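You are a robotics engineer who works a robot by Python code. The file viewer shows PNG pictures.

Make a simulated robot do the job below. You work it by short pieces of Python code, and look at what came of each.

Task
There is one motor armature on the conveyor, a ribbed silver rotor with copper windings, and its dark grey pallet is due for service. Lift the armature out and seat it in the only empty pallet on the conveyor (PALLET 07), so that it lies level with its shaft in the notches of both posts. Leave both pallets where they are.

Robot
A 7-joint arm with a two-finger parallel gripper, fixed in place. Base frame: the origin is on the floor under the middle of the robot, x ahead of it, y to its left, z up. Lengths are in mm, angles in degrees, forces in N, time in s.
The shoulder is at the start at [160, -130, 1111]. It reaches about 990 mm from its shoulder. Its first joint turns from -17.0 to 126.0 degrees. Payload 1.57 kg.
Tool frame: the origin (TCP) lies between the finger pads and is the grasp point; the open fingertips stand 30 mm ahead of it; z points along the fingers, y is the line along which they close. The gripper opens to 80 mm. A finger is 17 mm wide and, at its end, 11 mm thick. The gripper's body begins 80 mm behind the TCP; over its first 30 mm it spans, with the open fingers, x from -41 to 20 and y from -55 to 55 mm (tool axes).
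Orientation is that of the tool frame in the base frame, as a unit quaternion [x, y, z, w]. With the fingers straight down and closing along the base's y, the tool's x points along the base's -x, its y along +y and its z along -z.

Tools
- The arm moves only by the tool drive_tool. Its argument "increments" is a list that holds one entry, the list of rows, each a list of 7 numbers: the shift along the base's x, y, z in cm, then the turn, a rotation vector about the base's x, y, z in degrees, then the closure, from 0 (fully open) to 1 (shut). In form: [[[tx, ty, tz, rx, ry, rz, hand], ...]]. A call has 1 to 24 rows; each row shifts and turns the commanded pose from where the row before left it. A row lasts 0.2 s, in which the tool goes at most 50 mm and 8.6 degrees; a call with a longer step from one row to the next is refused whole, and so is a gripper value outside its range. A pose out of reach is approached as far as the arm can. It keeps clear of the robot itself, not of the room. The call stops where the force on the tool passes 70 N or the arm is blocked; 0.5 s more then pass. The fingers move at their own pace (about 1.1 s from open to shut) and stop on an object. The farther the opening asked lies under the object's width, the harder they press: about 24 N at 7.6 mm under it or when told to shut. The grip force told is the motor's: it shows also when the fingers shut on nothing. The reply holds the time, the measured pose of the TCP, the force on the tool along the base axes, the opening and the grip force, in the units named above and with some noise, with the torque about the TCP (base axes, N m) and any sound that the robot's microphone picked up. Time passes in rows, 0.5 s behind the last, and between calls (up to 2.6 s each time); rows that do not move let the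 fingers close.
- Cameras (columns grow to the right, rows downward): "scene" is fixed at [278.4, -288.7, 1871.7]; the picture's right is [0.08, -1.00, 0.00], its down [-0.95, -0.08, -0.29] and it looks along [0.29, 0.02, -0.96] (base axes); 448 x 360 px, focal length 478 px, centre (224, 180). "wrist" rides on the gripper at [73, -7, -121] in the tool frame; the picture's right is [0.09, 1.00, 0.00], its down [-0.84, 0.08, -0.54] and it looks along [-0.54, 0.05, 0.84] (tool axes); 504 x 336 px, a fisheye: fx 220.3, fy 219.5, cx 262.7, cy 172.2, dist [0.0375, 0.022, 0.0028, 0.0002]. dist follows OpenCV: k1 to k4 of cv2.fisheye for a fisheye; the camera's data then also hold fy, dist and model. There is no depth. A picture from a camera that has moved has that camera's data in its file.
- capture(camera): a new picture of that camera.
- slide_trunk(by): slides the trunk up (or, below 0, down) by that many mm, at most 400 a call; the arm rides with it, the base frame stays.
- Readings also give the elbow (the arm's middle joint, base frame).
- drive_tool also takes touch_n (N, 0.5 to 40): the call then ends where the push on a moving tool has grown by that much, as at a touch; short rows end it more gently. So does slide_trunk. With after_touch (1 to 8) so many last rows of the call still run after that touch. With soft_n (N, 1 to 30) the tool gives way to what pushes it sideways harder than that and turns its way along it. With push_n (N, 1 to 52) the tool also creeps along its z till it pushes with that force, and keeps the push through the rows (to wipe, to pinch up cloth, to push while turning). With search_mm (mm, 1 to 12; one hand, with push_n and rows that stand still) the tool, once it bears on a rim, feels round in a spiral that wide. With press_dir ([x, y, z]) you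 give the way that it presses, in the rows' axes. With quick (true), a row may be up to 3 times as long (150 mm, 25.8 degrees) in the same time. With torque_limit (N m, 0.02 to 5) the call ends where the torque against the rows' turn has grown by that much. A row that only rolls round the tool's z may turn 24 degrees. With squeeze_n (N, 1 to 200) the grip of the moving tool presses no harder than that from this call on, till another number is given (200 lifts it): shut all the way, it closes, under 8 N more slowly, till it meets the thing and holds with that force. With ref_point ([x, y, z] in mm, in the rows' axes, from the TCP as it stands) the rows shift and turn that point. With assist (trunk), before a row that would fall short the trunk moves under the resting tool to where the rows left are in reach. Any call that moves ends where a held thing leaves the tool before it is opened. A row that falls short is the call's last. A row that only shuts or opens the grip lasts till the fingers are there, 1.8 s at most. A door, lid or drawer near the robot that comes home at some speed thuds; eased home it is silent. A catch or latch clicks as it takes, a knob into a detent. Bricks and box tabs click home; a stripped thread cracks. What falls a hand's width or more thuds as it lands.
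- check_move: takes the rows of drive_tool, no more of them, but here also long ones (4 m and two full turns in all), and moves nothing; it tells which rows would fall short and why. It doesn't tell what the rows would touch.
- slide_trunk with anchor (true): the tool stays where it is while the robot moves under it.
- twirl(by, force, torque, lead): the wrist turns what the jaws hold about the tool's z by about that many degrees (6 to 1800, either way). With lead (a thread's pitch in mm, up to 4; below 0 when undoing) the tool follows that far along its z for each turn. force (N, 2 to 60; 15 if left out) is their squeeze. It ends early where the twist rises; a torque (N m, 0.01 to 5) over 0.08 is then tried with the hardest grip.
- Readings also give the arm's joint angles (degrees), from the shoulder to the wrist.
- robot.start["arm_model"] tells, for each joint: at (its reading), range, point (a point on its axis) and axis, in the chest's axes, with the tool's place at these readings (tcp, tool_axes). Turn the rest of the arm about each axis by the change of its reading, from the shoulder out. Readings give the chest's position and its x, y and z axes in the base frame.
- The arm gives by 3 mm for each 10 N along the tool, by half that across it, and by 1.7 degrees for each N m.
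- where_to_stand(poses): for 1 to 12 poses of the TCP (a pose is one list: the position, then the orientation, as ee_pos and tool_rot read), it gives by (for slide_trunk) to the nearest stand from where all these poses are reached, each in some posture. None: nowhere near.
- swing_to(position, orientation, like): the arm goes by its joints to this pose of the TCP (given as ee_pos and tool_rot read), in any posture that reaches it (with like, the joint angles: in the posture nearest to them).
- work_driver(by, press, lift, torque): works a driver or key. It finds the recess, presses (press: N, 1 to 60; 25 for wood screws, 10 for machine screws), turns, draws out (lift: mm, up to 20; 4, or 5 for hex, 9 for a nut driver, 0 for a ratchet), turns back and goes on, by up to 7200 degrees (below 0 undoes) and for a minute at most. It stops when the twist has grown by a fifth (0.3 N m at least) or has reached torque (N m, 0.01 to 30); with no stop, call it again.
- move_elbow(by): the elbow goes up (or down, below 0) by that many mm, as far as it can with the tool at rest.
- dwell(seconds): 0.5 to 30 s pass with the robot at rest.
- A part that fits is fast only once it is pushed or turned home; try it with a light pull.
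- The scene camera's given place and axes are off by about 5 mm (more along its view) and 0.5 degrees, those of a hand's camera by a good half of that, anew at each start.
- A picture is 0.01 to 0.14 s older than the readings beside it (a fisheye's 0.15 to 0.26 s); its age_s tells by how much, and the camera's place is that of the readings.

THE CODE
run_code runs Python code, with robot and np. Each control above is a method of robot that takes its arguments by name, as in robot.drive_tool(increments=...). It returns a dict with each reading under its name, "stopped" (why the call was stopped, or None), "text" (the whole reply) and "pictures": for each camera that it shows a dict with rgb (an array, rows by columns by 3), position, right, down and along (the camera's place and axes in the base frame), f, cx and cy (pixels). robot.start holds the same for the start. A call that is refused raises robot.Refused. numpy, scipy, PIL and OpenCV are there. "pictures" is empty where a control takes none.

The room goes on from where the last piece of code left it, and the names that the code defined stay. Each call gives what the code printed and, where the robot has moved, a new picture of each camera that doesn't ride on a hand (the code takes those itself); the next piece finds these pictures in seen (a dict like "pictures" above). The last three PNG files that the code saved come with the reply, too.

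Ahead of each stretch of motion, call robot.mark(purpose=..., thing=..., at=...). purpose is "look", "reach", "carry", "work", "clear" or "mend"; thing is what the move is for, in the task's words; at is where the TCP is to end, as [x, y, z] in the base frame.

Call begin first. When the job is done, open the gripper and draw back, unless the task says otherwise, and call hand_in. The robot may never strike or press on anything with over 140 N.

Request:
begin()

```text
The code runs in /workdir/runs/start0.
time: 0.0
ee_pos: [512.6, -25.4, 1261.1]
tool_rot: [0.0, 1.0, -0.001, 0.0]
ft_force: [-0.1, -0.1, 0.9]
ft_torque: [0.0, 0.01, 0.0]
opening: 80.0
finger_force: 0.0
joint angles: [39.6, -7.0, 50.7, 105.1, 5.5, 79.4, 9.9]
elbow: [159.4, -92.4, 1515.8]
trunk travel left (down, up): [-686.0, 104.0]
chest position: [160.4, 0.3, 1110.8]
chest axes: [[1.0, 0.0002, -0.0003], [-0.0002, 1.0, -0.0003], [0.0003, 0.0003, 1.0]]
at 0 s; pictures: scene
```

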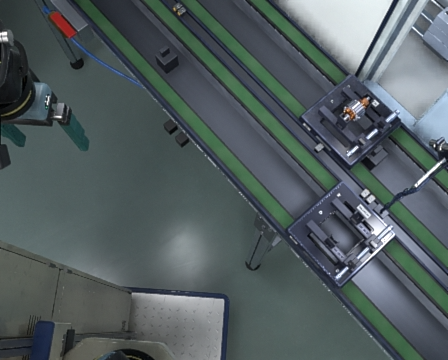

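```python
from PIL import Image
import cv2
print(robot.start.keys())
print(robot.start['arm_model'])
p=robot.start['pictures']['scene']
print({k:v for k,v in p.items() if k!='rgb'})
im=Image.fromarray(p['rgb'])
im.resize((1344,1080),Image.LANCZOS).save('s.png')
im.crop((280,60,420,300)).resize((840,1440),Image.BICUBIC).save('s2.png')
w=robot.capture(camera='wrist')
pw=w['pictures']['wrist']
print({k:v for k,v in pw.items() if k!='rgb'})
Image.fromarray(pw['rgb']).resize((1008,672),Image.LANCZOS).save('w.png')
```

```text
dict_keys(['stopped', 'text', 'time', 'ee_pos', 'tool_rot', 'ft_force', 'ft_torque', 'opening', 'finger_force', 'joint angles', 'elbow', 'trunk travel left (down, up)', 'chest position', 'chest axes', 'pictures', 'arm_model'])
{'at': [39.57, -7.04, 50.72, 105.14, 5.5, 79.42, 9.94], 'range': [[-15.0, 124.0], [-18.0, 155.0], [-147.0, 147.0], [2.0, 147.0], [-164.0, 164.0], [-115.0, 115.0], [-172.0, 172.0]], 'point': [[-0.3, -130.3, -99.6], [-0.4, -130.3, 0.4], [-11.8, -120.9, 120.3], [-0.4, -91.3, 403.2], [116.7, -67.1, 420.4], [351.9, -26.0, 375.7], [351.8, -26.0, 305.7]], 'axis': [[0.0003, 0.0003, -1.0], [0.637, 0.7709, 0.0004], [-0.0948, 0.0778, 0.9925], [-0.1888, 0.9774, -0.0946], [0.9683, 0.1692, -0.184], [-0.1722, 0.9851, -0.0003], [-0.0003, -0.0004, -1.0]], 'slides': [False, False, False, False, False, False, False], 'tcp': [351.8, -26.1, 150.7], 'tool_axes': [[-1.0, 0.0003, 0.0003], [0.0003, 1.0, -0.0004], [-0.0003, -0.0004, -1.0]]}
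{'position': array([ 278.4, -288.7, 1871.7]), 'right': array([ 0.0785, -0.9969,  0.    ]), 'down': array([-0.9531, -0.0751, -0.2931]), 'along': array([ 0.2921,  0.023 , -0.9561]), 'f': 477.6, 'cx': 224.0, 'cy': 180.0, 'age_s': 0.093}
{'position': array([ 440. ,  -31. , 1382.6]), 'right': array([-0.0926,  0.9957, -0.0012]), 'down': array([0.837 , 0.0784, 0.5415]), 'along': array([ 0.5393,  0.0491, -0.8406]), 'f': 220.3, 'cx': 262.7, 'cy': 172.2, 'fy': 219.5, 'dist': array([0.0375, 0.022 , 0.0028, 0.0002]), 'model': 'fisheye', 'age_s': 0.233}
at 0 s; pictures: s.png, s2.png, w.png
```

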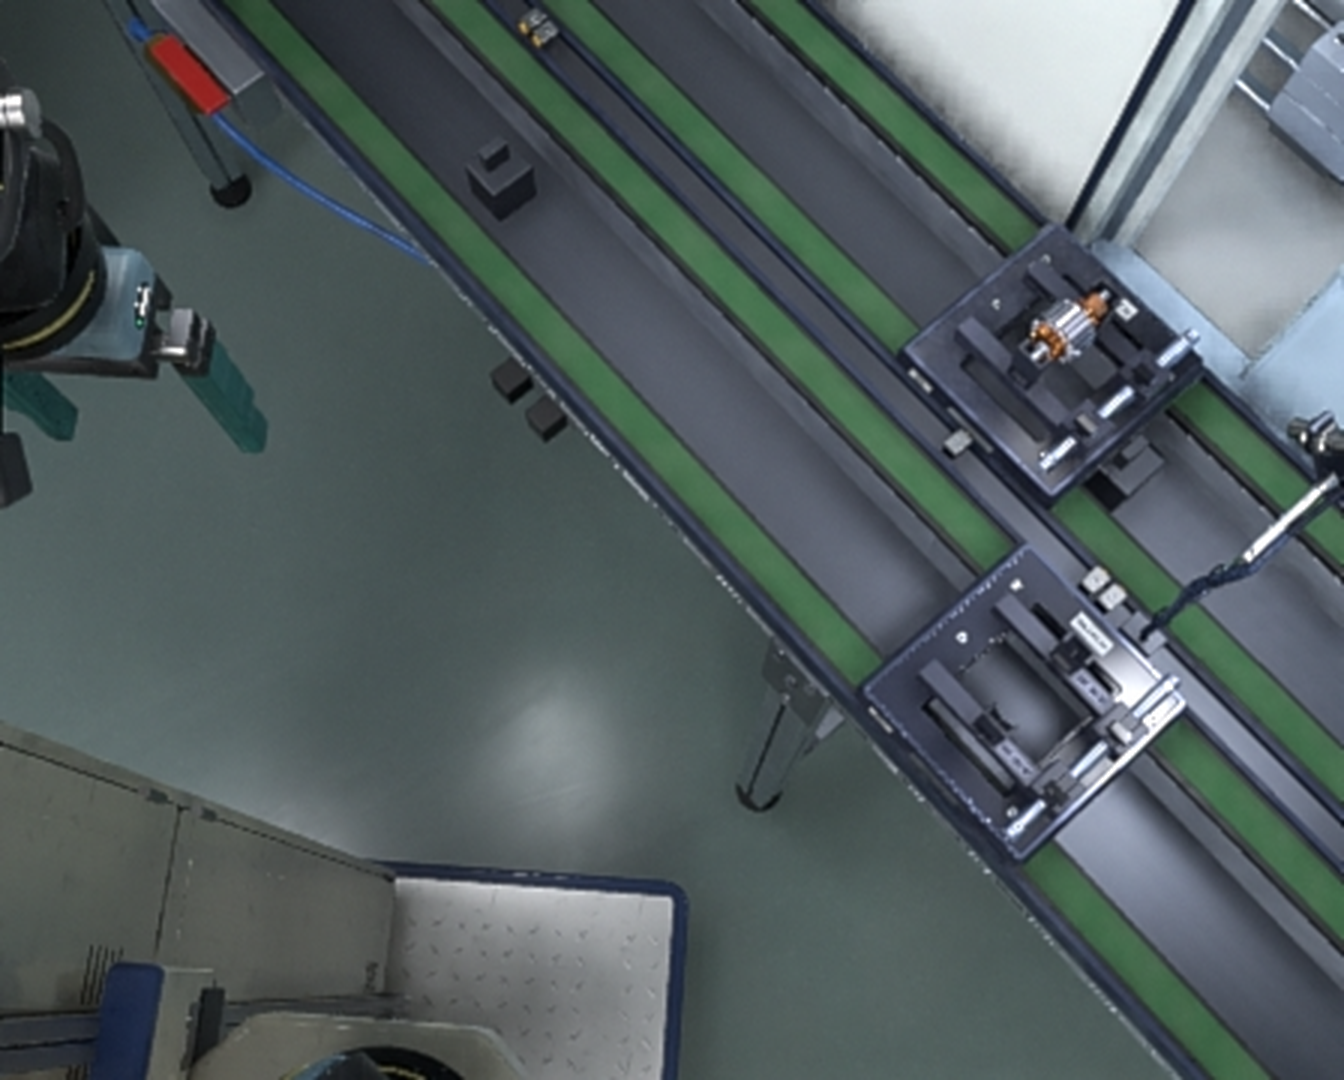

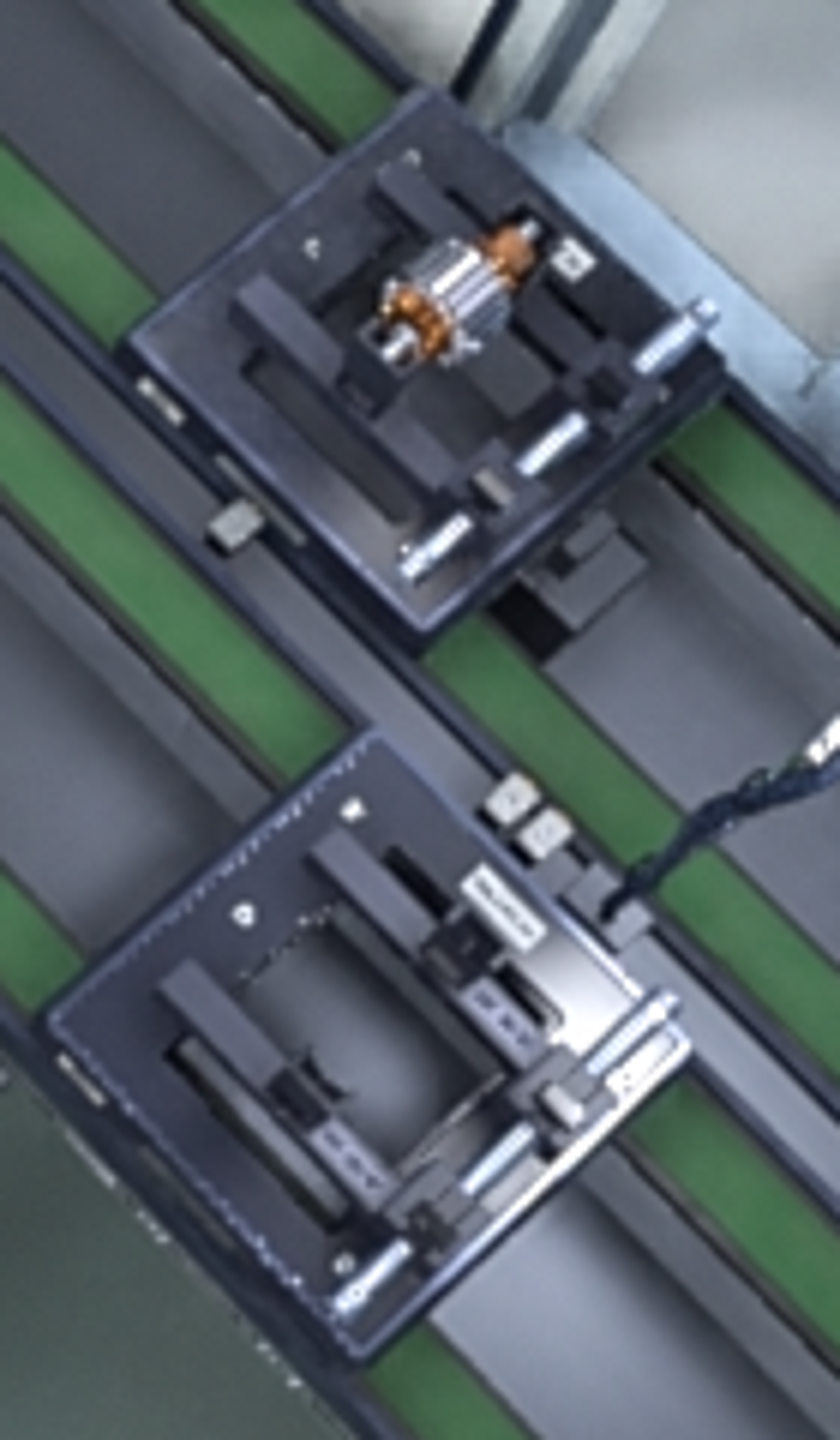

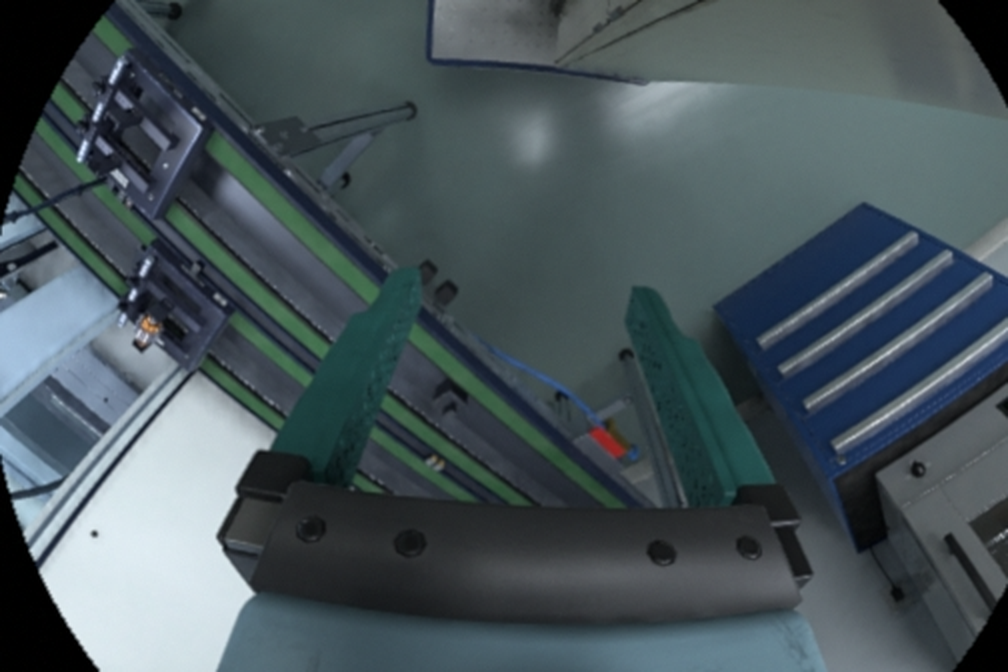

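```python
from scipy.spatial.transform import Rotation as R
def ray(p,u,v):
    if p.get('model')=='fisheye':
        K=np.array([[p['f'],0,p['cx']],[0,p['fy'],p['cy']],[0,0,1.]])
        xd=(u-p['cx'])/p['f']; yd=(v-p['cy'])/p['fy']; td=np.hypot(xd,yd); k=p['dist']; t=td
        for _ in range(30):
            f=t*(1+k[0]*t**2+k[1]*t**4+k[2]*t**6+k[3]*t**8)-td
            df=1+3*k[0]*t**2+5*k[1]*t**4+7*k[2]*t**6+9*k[3]*t**8
            t-=f/df
        s=np.sin(t)/max(td,1e-9); c=np.array([xd*s,yd*s,np.cos(t)])
    else:
        c=np.array([(u-p['cx'])/p['f'],(v-p['cy'])/p['f'],1.]); c/=np.linalg.norm(c)
    d=c[0]*p['right']+c[1]*p['down']+c[2]*p['along']
    return np.array(p['position'],float),d/np.linalg.norm(d)
def proj(p,X):
    X=np.atleast_2d(np.array(X,float))-p['position']
    x=X@p['right'];y=X@p['down'];z=X@p['along']
    if p.get('model')=='fisheye':
        r=np.hypot(x,y);t=np.arctan2(r,z);k=p['dist']
        td=t*(1+k[0]*t**2+k[1]*t**4+k[2]*t**6+k[3]*t**8)
        return np.c_[p['cx']+p['f']*td*x/np.maximum(r,1e-9),p['cy']+p['fy']*td*y/np.maximum(r,1e-9)]
    return np.c_[p['cx']+p['f']*x/z,p['cy']+p['f']*y/z]
def tri(obs):
    A=np.zeros((3,3));b=np.zeros(3);rs=[]
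    for p,u,v in obs:
        o,d=ray(p,u,v);M=np.eye(3)-np.outer(d,d);A+=M;b+=M@o;rs.append((o,M))
    X=np.linalg.solve(A,b)
    return X,[round(float(np.linalg.norm(M@(X-o))),1) for o,M in rs]
def onz(p,u,v,z):
    o,d=ray(p,u,v);return o+d*(z-o[2])/d[2]
def crop(p,box,s,name,grid=10):
    im=Image.fromarray(p['rgb']).crop(box).resize(((box[2]-box[0])*s,(box[3]-box[1])*s),Image.BICUBIC)
    from PIL import ImageDraw
    d=ImageDraw.Draw(im)
    for u in range(box[0]//grid*grid,box[2]+1,grid):
        x=(u-box[0]+.5)*s; d.line([(x,0),(x,8)],fill='yellow'); d.text((x+2,8),str(u),fill='yellow')
    for v in range(box[1]//grid*grid,box[3]+1,grid):
        y=(v-box[1]+.5)*s; d.line([(0,y),(8,y)],fill='yellow'); d.text((10,y-4),str(v),fill='yellow')
    im.save(name); return im
S0=p;W0=pw
np.set_printoptions(precision=1,suppress=True)
def s6(x,y): return (280+x/6-.5,60+y/6-.5)
for n,a,b in [('arm',s6(455,295),(73.5,165.5)),('c1',s6(125,343),(116,155)),('c2',s6(430,85),(95,185)),('e1',s6(48,1017),(105.5,62.5)),('e2',s6(372,733),(78,108))]:
    print(n,tri([(S0,*a),(W0,*b)]))
crop(W0,(10,10,140,200),7,'w.png')
```

```text
arm (array([ 728.1, -524.8,  973.6]), [0.7, 0.7])
c1 (array([ 732.8, -422.8,  899.9]), [2.0, 2.0])
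c2 (array([ 840.6, -531.4,  914.8]), [1.7, 1.7])
e1 (array([ 478.6, -404.1,  897.1]), [2.2, 2.2])
e2 (array([ 587.9, -512.7,  907.9]), [0.7, 0.7])
at 0 s; pictures: w.png
```

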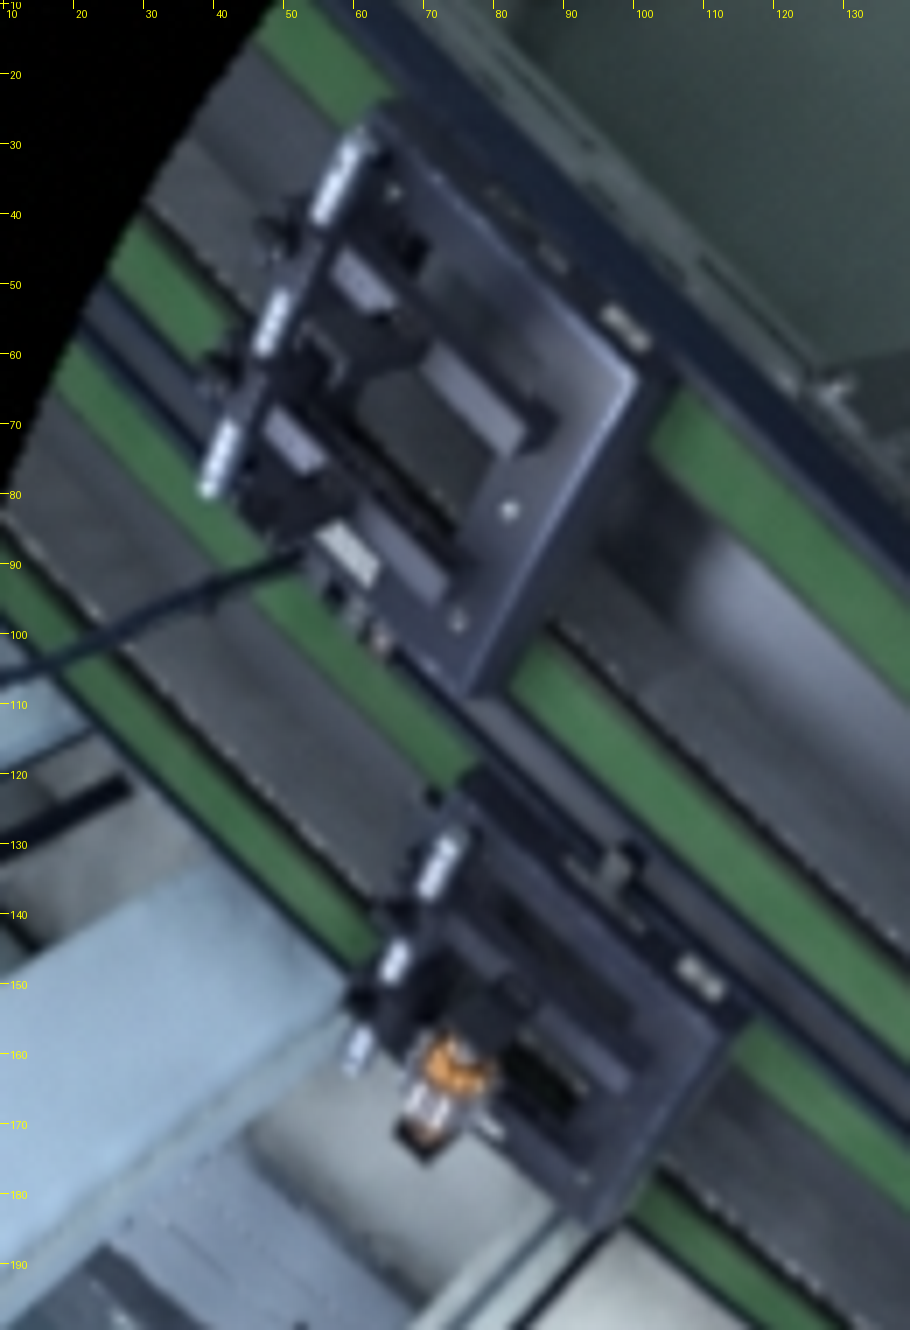

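```python
def cap(cam,n=6):
    ps=[robot.capture(camera=cam)['pictures'][cam] for _ in range(n)]
    q=dict(ps[-1]); q['rgb']=np.clip(np.mean([x['rgb'].astype(float) for x in ps],0)+.5,0,255).astype(np.uint8)
    for k in ('position','right','down','along'): q[k]=np.mean([x[k] for x in ps],0)
    return q
S0=cap('scene',8)
def topview(p,c,z,half,s,name=None,gam=0.7,ang=0):
    n=int(2*half*s); g=(np.arange(n)+.5)/s-half
    A,B=np.meshgrid(g,g)  # right=A, down=B
    e1=np.array([np.cos(np.radians(ang)),np.sin(np.radians(ang))]); e2=np.array([e1[1],-e1[0]])
    XY=np.array(c[:2])+A.reshape(-1,1)*e1+B.reshape(-1,1)*e2
    uv=proj(p,np.c_[XY,np.full(n*n,z)]).reshape(n,n,2).astype(np.float32)
    o=cv2.remap(p['rgb'],uv[...,0],uv[...,1],cv2.INTER_CUBIC)
    o=(255*(o/255.)**gam).astype(np.uint8)
    if name: Image.fromarray(o).save(name)
    return o
def bright(p,g=0.65):
    q=dict(p);q['rgb']=(255*(p['rgb']/255.)**g).astype(np.uint8);return q
crop(bright(S0),(295,65,410,175),9,'a.png')
crop(bright(S0),(280,175,405,292),9,'b.png')
crop(bright(S0),(330,0,448,230),5,'c.png')
for n,xy in [('c1',(130,340)),('c2',(428,88)),('c3',(725,372)),('c4',(425,630)),('e1',(50,1017)),('e2',(372,735)),('e3',(692,1045)),('e4',(360,1355))]:
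    print(n,onz(S0,*s6(*xy),912))
print(onz(S0,*s6(392,352),972),onz(S0,*s6(530,230),972))
print(onz(S0,*s6(325,1078),972),onz(S0,*s6(480,935),972))
```

```text
c1 [ 730.7 -422.7  912. ]
c2 [ 842.9 -531.1  912. ]
c3 [ 735. -639.  912.]
c4 [ 627.  -530.3  912. ]
e1 [ 477.7 -403.5  912. ]
e2 [ 586.6 -511.8  912. ]
e3 [ 485.2 -620.6  912. ]
e4 [ 373.2 -509.3  912. ]
[ 705.  -503.8  972. ] [ 754.9 -551.3  972. ]
[ 452.5 -483.8  972. ] [ 502.8 -532.9  972. ]
at 0 s; pictures: a.png, b.png, c.png
```

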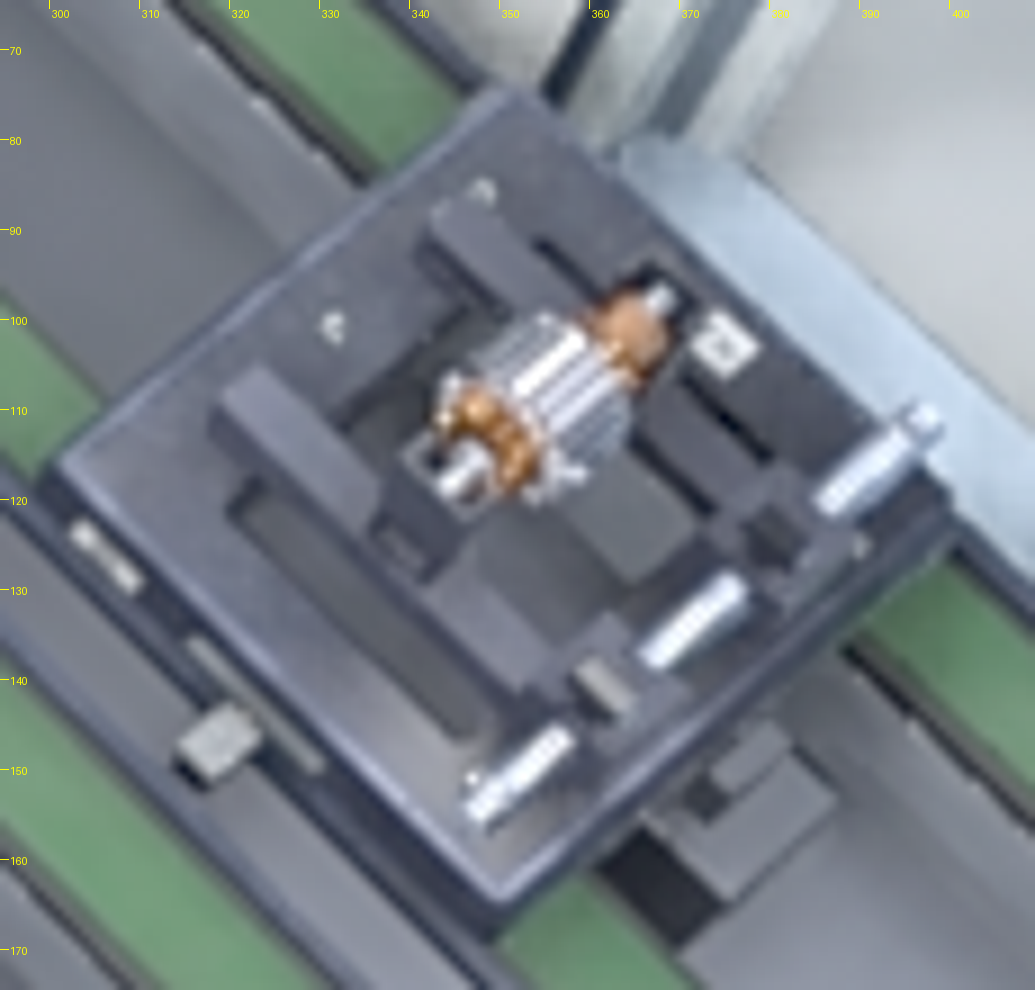

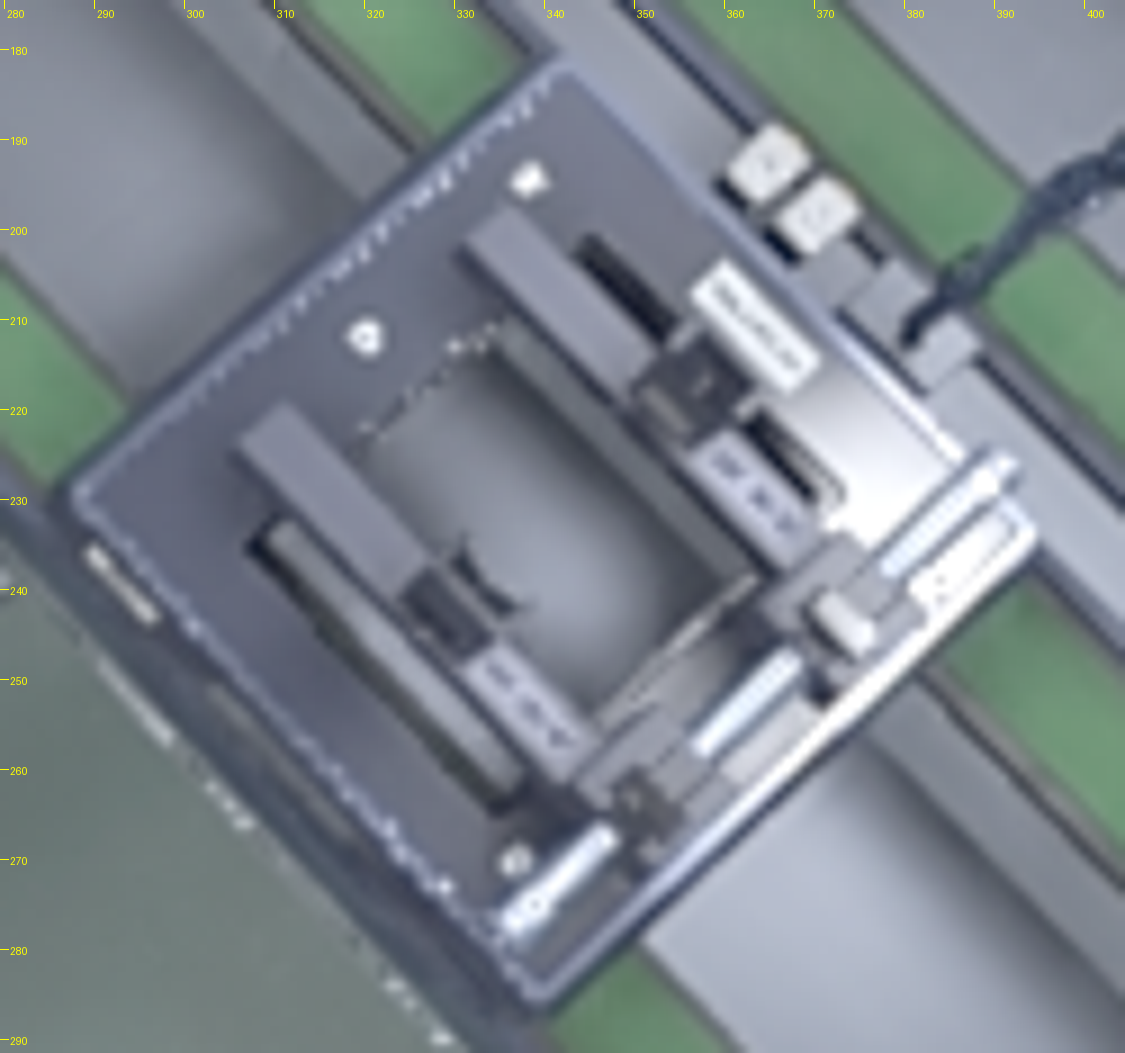

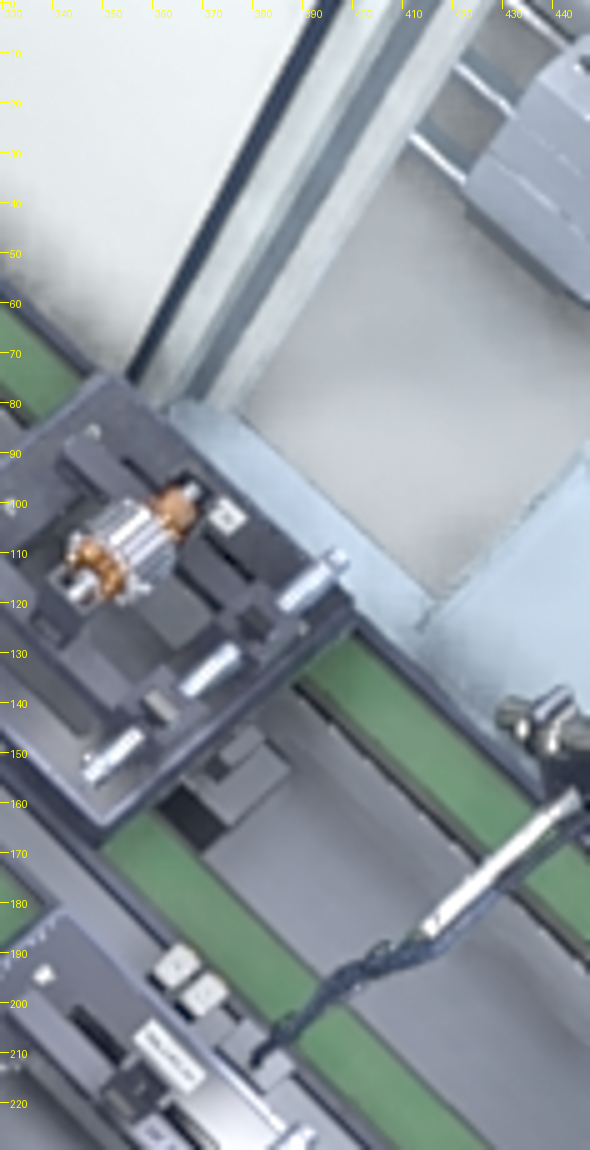

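```python
R0=R.from_quat([0,1,0,0])
def ori(yaw): return R.from_euler('z',yaw,degrees=True)*R0
q=list(ori(-44).as_quat())
print(robot.where_to_stand(poses=[[728,-525,975]+q,[728,-525,1080]+q,[478,-508,975]+q,[478,-508,1080]+q])['text'])
print(robot.check_move(increments=[[[21.5,-50,-18,0,0,-44,0],[0,0,-11,0,0,0,0],[0,0,9,0,0,0,0],[-25,1.7,0,0,0,0,0],[0,0,-9,0,0,0,0]]])['text'])
# cable: search along wrist curve
wc=[(53,88),(46,91),(39,94),(32,97),(25,101),(17,104),(10,106),(4,109)]
for s in [(380,211),(387,205),(397,195),(404,192),(415,187)]:
    best=None
    for i in range(len(wc)-1):
        for t in np.linspace(0,1,11):
            w_=np.array(wc[i])*(1-t)+np.array(wc[i+1])*t
            X,e=tri([(S0,*s),(W0,*w_)])
            if best is None or e[0]<best[1]: best=(X,e[0],w_)
    print(s,best)
```

```text
by: 100.0
every row is in reach
(380, 211) (array([ 526.6, -586.9,  926. ]), 0.0, array([49.5, 89.5]))
(387, 205) (array([ 528.6, -587.6,  967.6]), 0.1, array([37.6, 94.6]))
(397, 195) (array([ 531. , -584.7, 1032.4]), 0.1, array([ 17.8, 103.7]))
(404, 192) (array([ 529.8, -587.9, 1058.8]), 0.1, array([  7.6, 107.2]))
(415, 187) (array([ 536.7, -606.9, 1059.3]), 3.4, array([  4., 109.]))
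at 0 s; pictures: scene
```

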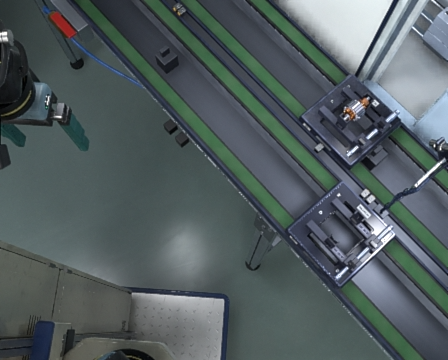

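```python
cmd={'p':np.array([512.6,-25.4,1261.1]),'yaw':0.,'g':0.}
def rows_to(p,yaw=None,g=None,n=None,vmax=40):
    p=np.array(p,float); yaw=cmd['yaw'] if yaw is None else yaw; g=cmd['g'] if g is None else g
    d=p-cmd['p']; dy=yaw-cmd['yaw']
    if n is None: n=int(max(2,np.ceil(1.5*np.linalg.norm(d)/vmax),np.ceil(1.5*abs(dy)/8)))
    t=np.linspace(0,1,n+1); s=np.diff(3*t**2-2*t**3)
    return [[*(d*k/10).tolist(),0,0,float(dy*k),float(g)] for k in s],p,yaw,g
def go(p,yaw=None,g=None,n=None,vmax=40,**kw):
    rows,p,yaw,g=rows_to(p,yaw,g,n,vmax)
    r=robot.drive_tool(increments=[rows],**kw)
    cmd.update(p=p,yaw=yaw,g=g)
    if r['stopped']: cmd['p']=np.array(r['ee_pos'],float)
    print(r['text']); return r
robot.mark(purpose='reach',thing='motor armature',at=[728,-525,975])
r=go([622,-290,1175],yaw=-44)
robot.capture(camera='wrist')
W1=cap('wrist')
Image.fromarray(bright(W1,.8)['rgb']).resize((1512,1008),Image.BICUBIC).save('w.png')
```

```text
time: 3.5
ee_pos: [623.0, -289.7, 1177.6]
tool_rot: [0.375, 0.927, 0.001, 0.0]
ft_force: [0.1, 0.0, 0.4]
ft_torque: [0.03, -0.02, 0.01]
opening: 80.0
finger_force: 0.1
joint angles: [46.8, 17.2, 34.8, 95.7, -10.2, 70.2, 34.3]
elbow: [279.7, -224.9, 1484.2]
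joints allow a turn about the tool's z of: [140.0, -250.0]
trunk travel left (down, up): [-686.0, 104.0]
chest position: [160.5, -0.2, 1110.7]
chest axes: [[1.0, 0.0, -0.0005], [0.0, 1.0, 0.0], [0.0005, 0.0, 1.0]]
at 4 s; pictures: scene, w.png
```

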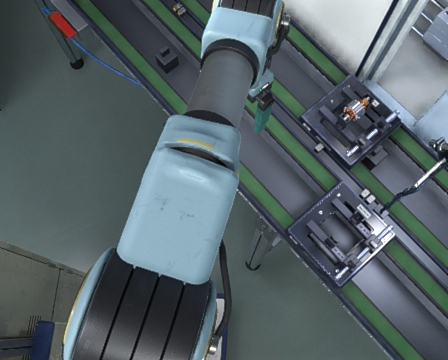

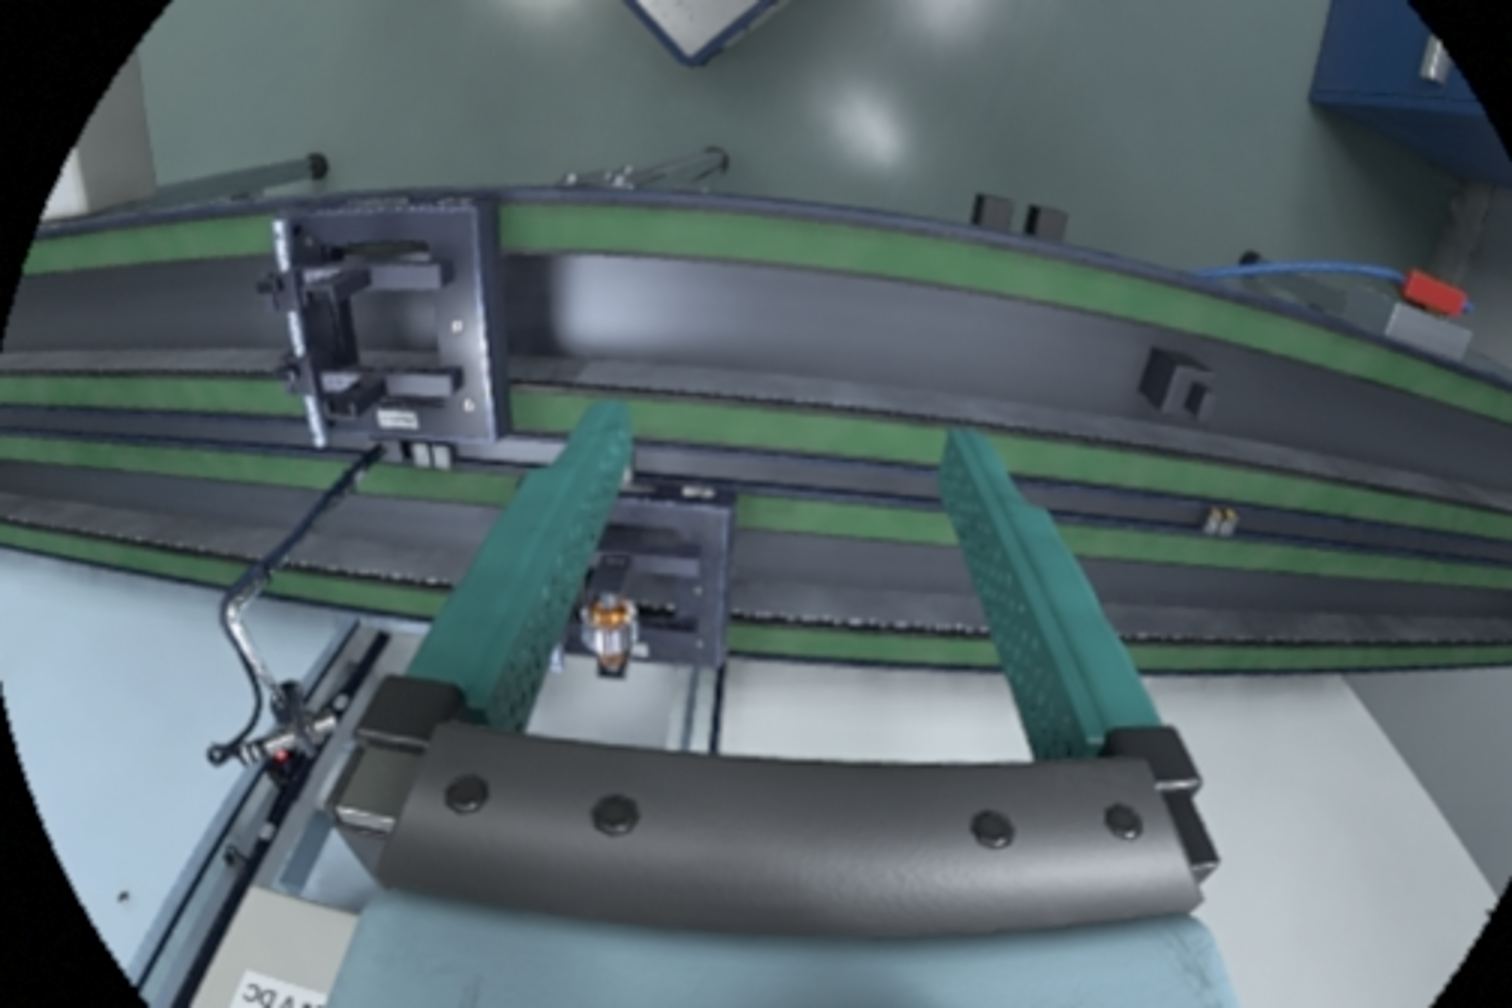

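```python
def w3(x,y): return (x/3-.5,y/3-.5)
print('bend',tri([(S0,415,187),(W1,*w3(232,603))]))
print('rod end',tri([(S0,444,160),(W1,*w3(275,692))]))
print('sensor tip',tri([(S0,431,143),(W1,*w3(330,722))]))
print('arm',tri([(S0,355.5,108.5),(W1,*w3(610,632)),(W0,73.5,165.5)]))
print('screw',tri([(S0,320,212),(W1,*w3(457,326)),(W0,82.3,82.2)]))
print('screw2',tri([(S0,338.2,194.5),(W1,*w3(469,405)),(W0,75,98.3)]))
crop(bright(W1),(75,55,185,165),9,'a.png')
crop(bright(W1),(175,150,255,240),11,'b.png')
```

```text
bend (array([ 529.5, -595.3, 1088.4]), [1.4, 1.4])
rod end (array([ 580.2, -646.5, 1088.8]), [3.4, 3.4])
sensor tip (array([ 612.8, -625.6, 1092.2]), [0.4, 0.4])
arm (array([ 726.8, -525. ,  975.2]), [0.2, 2.2, 2.0])
screw (array([ 516.2, -466.7,  921.1]), [0.3, 1.1, 0.9])
screw2 (array([ 556.3, -503.4,  920.9]), [0.2, 1.0, 0.9])
at 4 s; pictures: a.png, b.png
```

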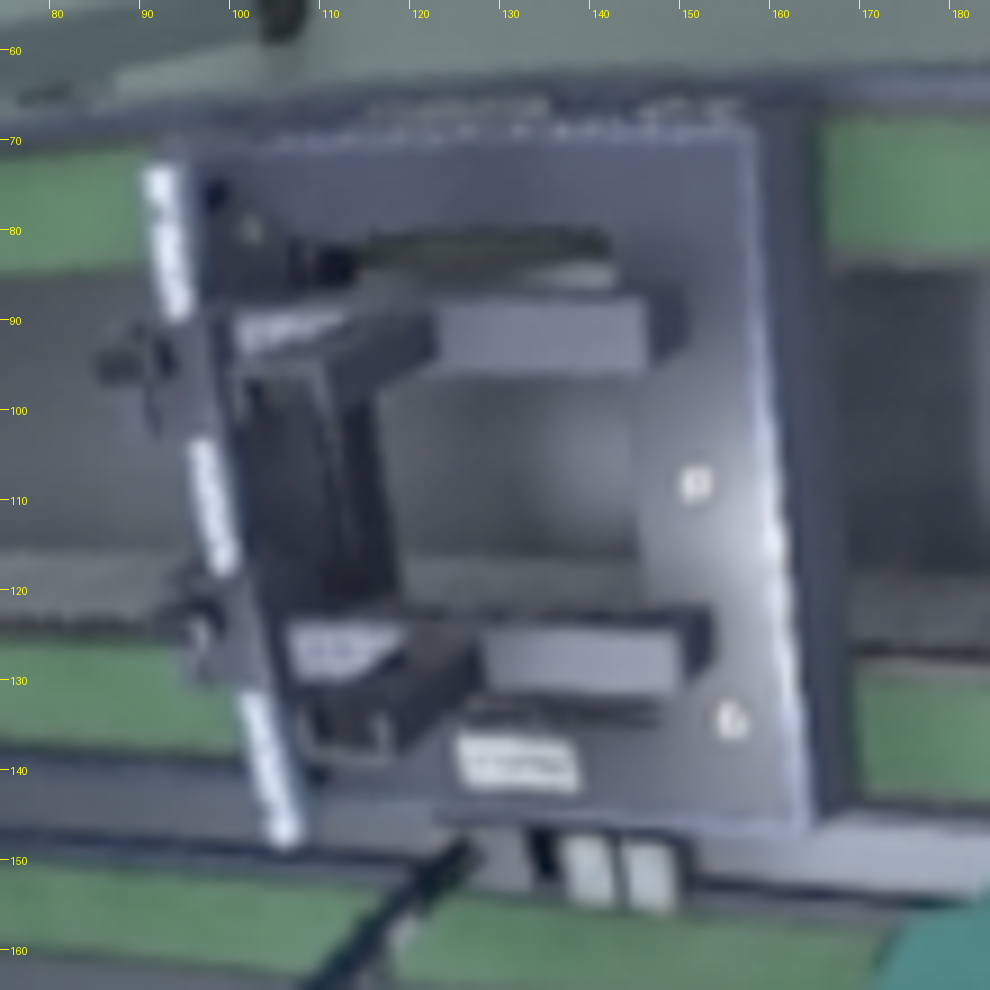

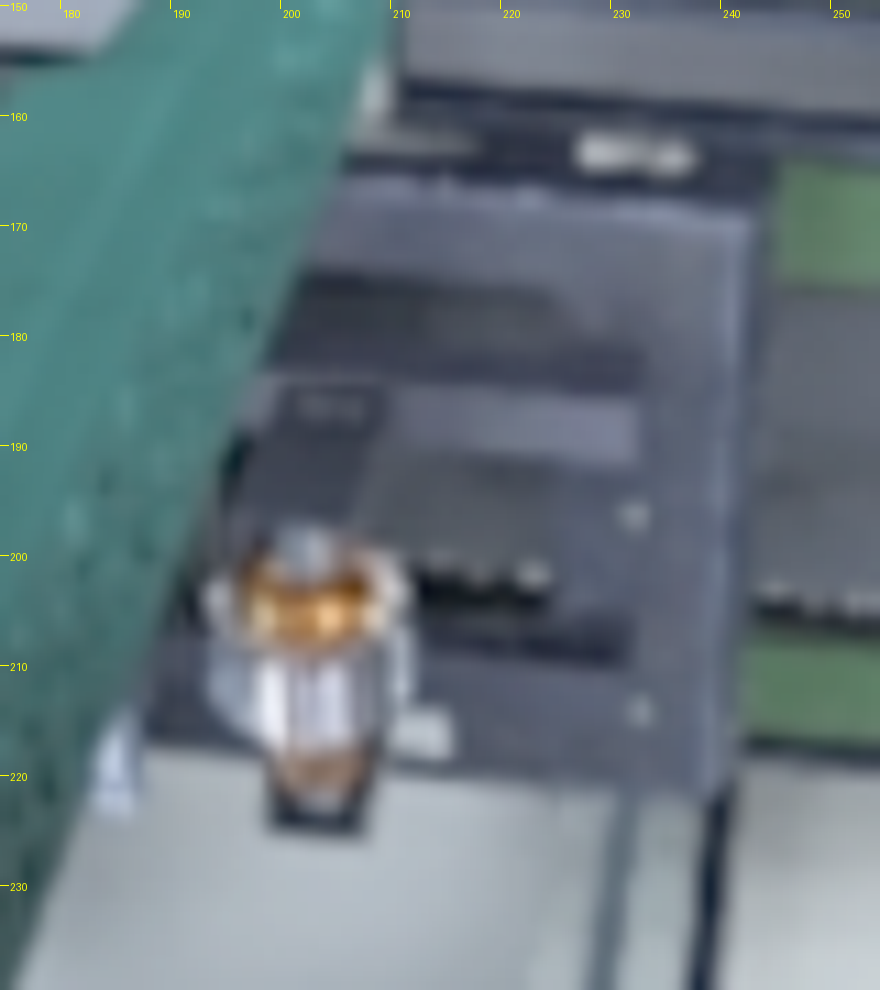

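```python
r=go([724,-522,1048],g=0.28)
robot.capture(camera='wrist')
W2=cap('wrist')
Image.fromarray(bright(W2,.8)['rgb']).resize((1512,1008),Image.BICUBIC).save('w.png')
crop(bright(W2),(205,60,325,190),9,'b.png')
```

```text
time: 6.2
ee_pos: [724.5, -521.0, 1048.9]
tool_rot: [0.375, 0.927, 0.001, 0.0]
ft_force: [-0.4, -0.4, 0.0]
ft_torque: [0.0, 0.02, 0.01]
opening: 58.1
finger_force: 0.0
joint angles: [47.4, 52.2, 28.0, 57.2, -22.4, 75.2, 20.7]
elbow: [401.9, -366.9, 1330.5]
joints allow a turn about the tool's z of: [170.0, -210.0]
trunk travel left (down, up): [-686.0, 104.0]
chest position: [160.9, -0.3, 1110.7]
chest axes: [[1.0, 0.0, -0.0006], [0.0, 1.0, 0.0004], [0.0006, -0.0004, 1.0]]
at 6 s; pictures: scene, w.png, b.png
```

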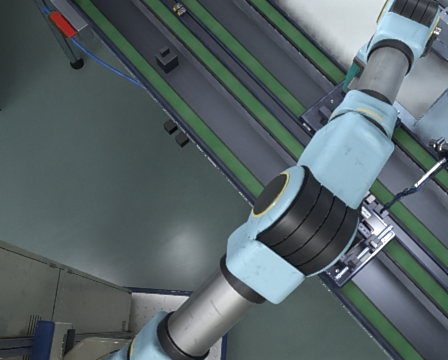

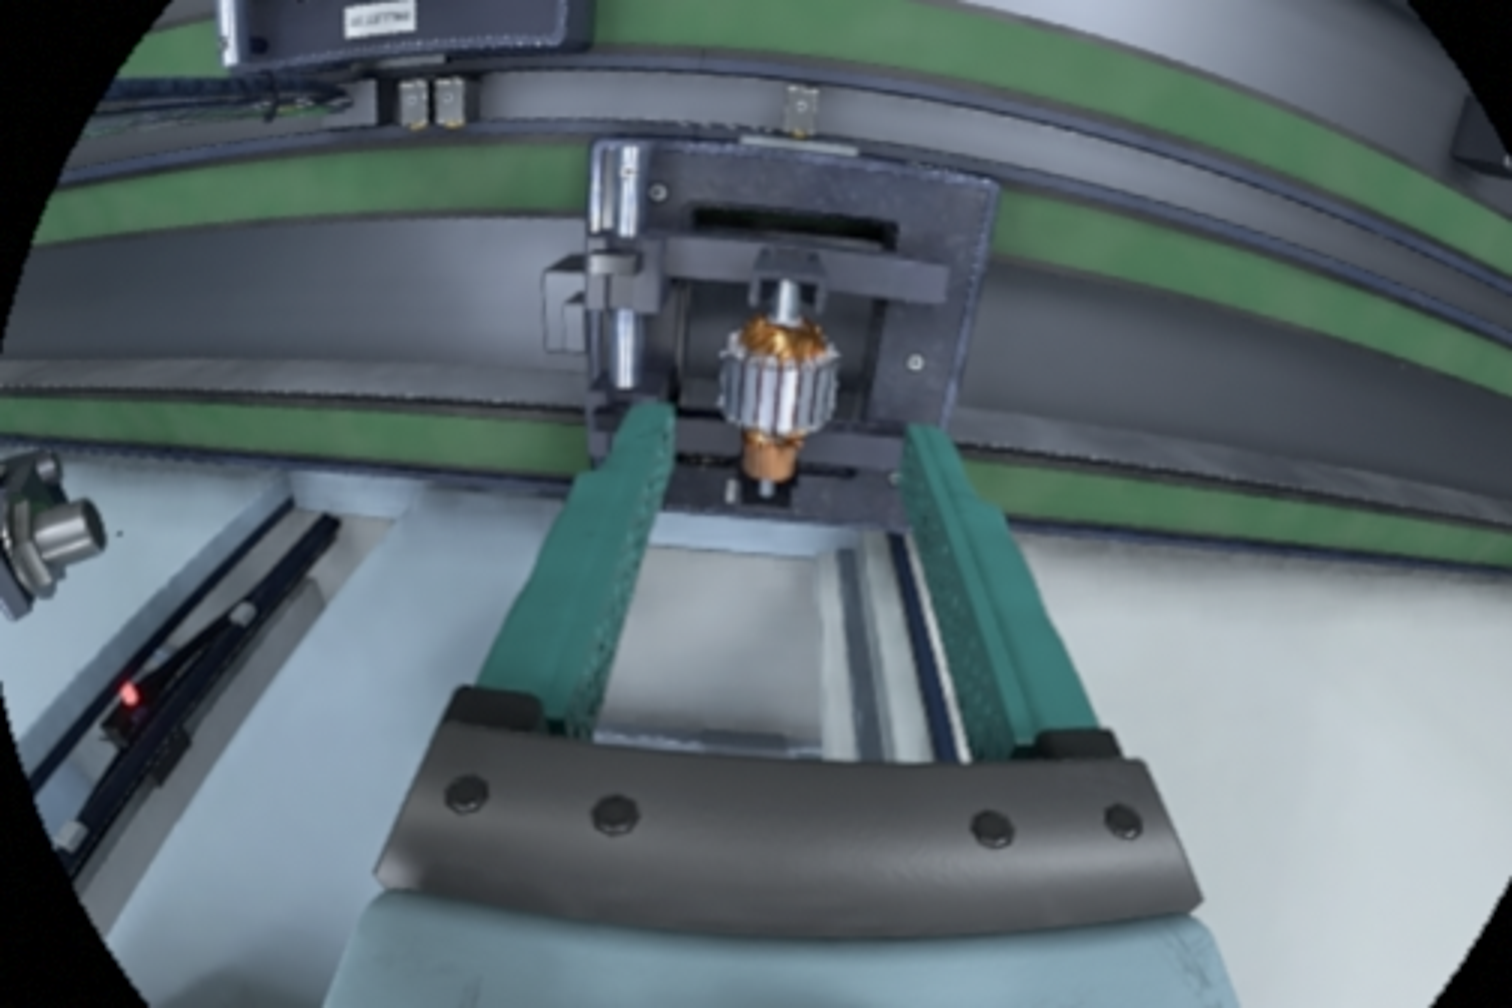

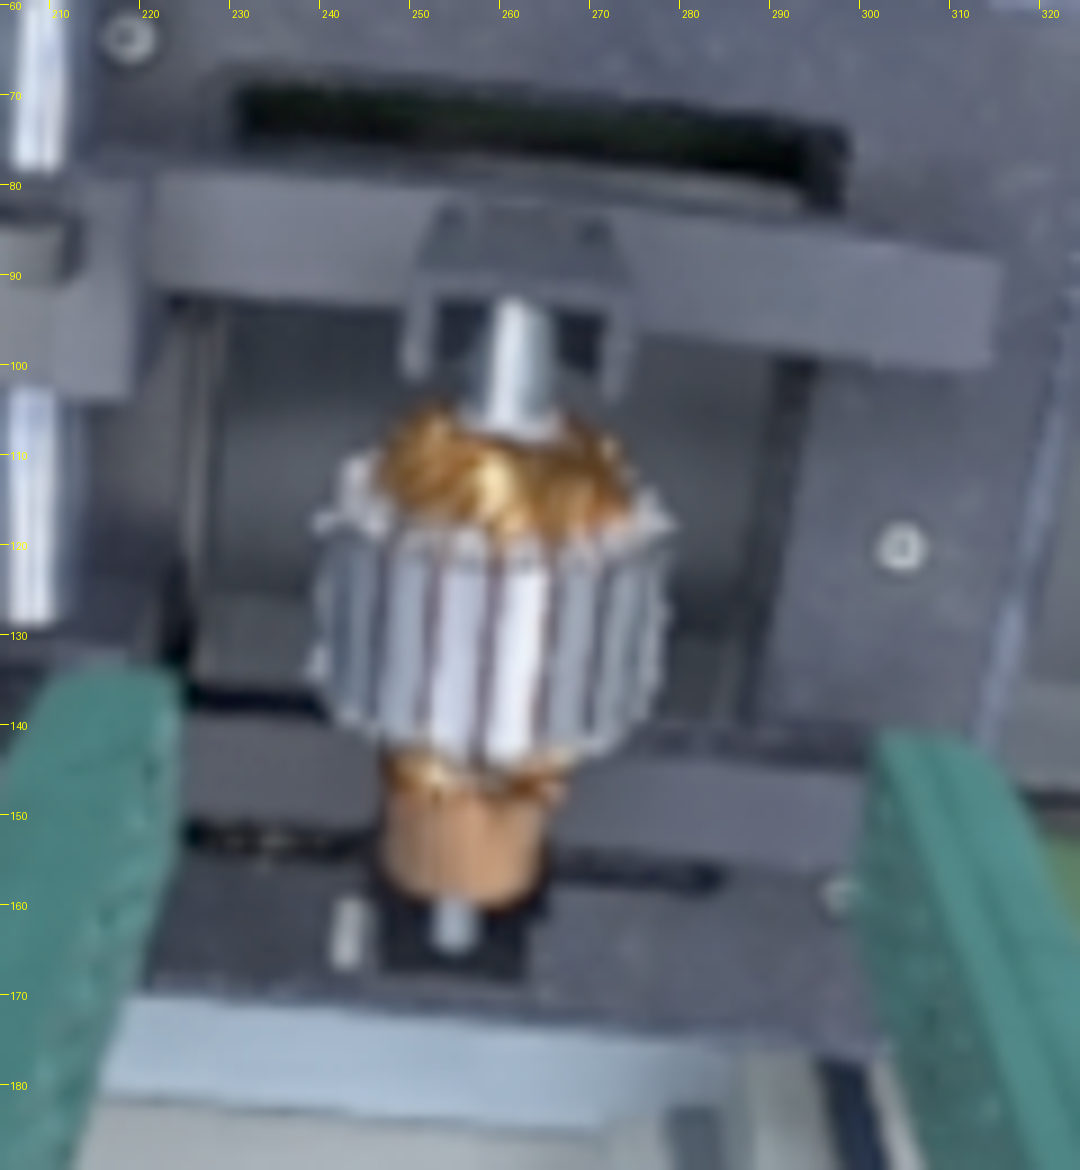

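```python
ea=np.array([np.cos(np.radians(-44)),np.sin(np.radians(-44)),0]); el=np.array([-ea[1],ea[0],0]); ez=np.array([0,0,1.])
Bm=np.array([ea,el,ez])
def L(X): return Bm@np.array(X,float)
def B(x): return Bm.T@np.array(x,float)
r2=r
print('tcp',L(r['ee_pos']),'cam',L(W2['position']))
for n,o in [('screwA',[(W2,304.8,120.4),(W1,232.3,196.3),(S0,331.6,100.8)]),
            ('screwB',[(W2,298,158.8),(W1,232.8,214),(S0,348,85.8)]),
            ('shaft far',[(W2,255,164),(W1,203.5,222.3),(S0,368,97.3)]),
            ('shaft near',[(W2,262.5,93),(W1,202.5,198),(S0,344.3,119)]),
            ('core',[(W2,259,127),(W1,202.7,210.5),(S0,356,109))]) if 0 else None]:
    pass
```

```text
Traceback (most recent call last):
  File "code8", line 11
    ('core',[(W2,259,127),(W1,202.7,210.5),(S0,356,109))]) if 0 else None]:
                                                       ^
SyntaxError: closing parenthesis ')' does not match opening parenthesis '['
at 6 s; pictures: none, as the robot has not moved
```

```python
ea=np.array([np.cos(np.radians(-44)),np.sin(np.radians(-44)),0]); el=np.array([-ea[1],ea[0],0]); ez=np.array([0,0,1.])
Bm=np.array([ea,el,ez])
def L(X): return Bm@np.array(X,float)
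def B(x): return Bm.T@np.array(x,float)
r2=r
print('tcp',L(r['ee_pos']),'cam',L(W2['position']))
for n,o in [('screwA',[(W2,304.8,120.4),(W1,232.3,196.3),(S0,331.6,100.8)]),
            ('screwB',[(W2,298,158.8),(W1,232.8,214),(S0,348,85.8)]),
            ('shaft far',[(W2,255,164),(W1,203.5,222.3),(S0,368,97.3)]),
            ('shaft near',[(W2,262.5,93),(W1,202.5,198),(S0,344.3,119)]),
            ('core',[(W2,259,127),(W1,202.7,210.5),(S0,356,109)])]:
    X,e=tri(o);X2,e2=tri(o[:2]);print(n,L(X),e,L(X2),e2)
Rt=R.from_quat(r['tool_rot']);T=np.array(r['ee_pos'])
for t in [(0,-29,30),(0,29,30),(5,-29,30),(5,29,30),(-8.5,-29,0),(-8.5,29,0),(0,0,0)]:
    print(t,proj(W2,T+Rt.apply(t)))
def lview(p,c,z,half,s,name,gam=.65,step=10):
    # picture: right = +l, down = +a
    from PIL import ImageDraw
    n=int(2*half*s); g=(np.arange(n)+.5)/s-half
    Lg,Ag=np.meshgrid(g+c[1],g+c[0])
    P=np.c_[Ag.ravel(),Lg.ravel(),np.full(n*n,z)]@Bm
    uv=proj(p,P).reshape(n,n,2).astype(np.float32)
    o=cv2.remap(p['rgb'],uv[...,0],uv[...,1],cv2.INTER_CUBIC)
    im=Image.fromarray((255*(o/255.)**gam).astype(np.uint8)); d=ImageDraw.Draw(im)
    for l in range(int((c[1]-half)//step*step),int(c[1]+half)+1,step):
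        x=(l-c[1]+half)*s; d.line([(x,0),(x,10)],fill='yellow'); d.text((x+2,10),str(l),fill='yellow')
        for a in range(int((c[0]-half)//step*step),int(c[0]+half)+1,step):
            y=(a-c[0]+half)*s; d.ellipse([x-1,y-1,x+1,y+1],fill='red')
    for a in range(int((c[0]-half)//step*step),int(c[0]+half)+1,step):
        y=(a-c[0]+half)*s; d.line([(0,y),(10,y)],fill='yellow'); d.text((12,y-4),str(a),fill='yellow')
    if name: im.save(name)
    return im
lview(W2,(888,127),975,50,10,'a.png')
```

```text
tcp [ 883.1  128.5 1048.9] cam [ 810.2  120.4 1170.3]
screwA [891.2 181.1 920.2] [1.6, 1.4, 2.7] [892.4 179.9 917.8] [0.3, 0.3]
screwB [944.1 182.2 921.5] [2.4, 0.8, 3.0] [946.8 181.  917.8] [0.3, 0.3]
shaft far [922.5 125.1 978.7] [1.7, 1.9, 2.4] [926.5 123.3 973.2] [0.6, 0.6]
shaft near [852.3 126.1 977.4] [1.5, 1.7, 0.2] [852.2 126.1 977.7] [1.6, 1.6]
core [884.1 125.2 979.9] [1.2, 0.8, 0.7] [883.5 125.2 980. ] [1.0, 1.0]
(0, -29, 30) [[226.  142.8]]
(0, 29, 30) [[301.2 149. ]]
(5, -29, 30) [[226.1 136.9]]
(5, 29, 30) [[302.3 143.3]]
(-8.5, -29, 0) [[219.6 173.6]]
(-8.5, 29, 0) [[305.5 180.1]]
(0, 0, 0) [[264.2 166. ]]
at 6 s; pictures: a.png
```

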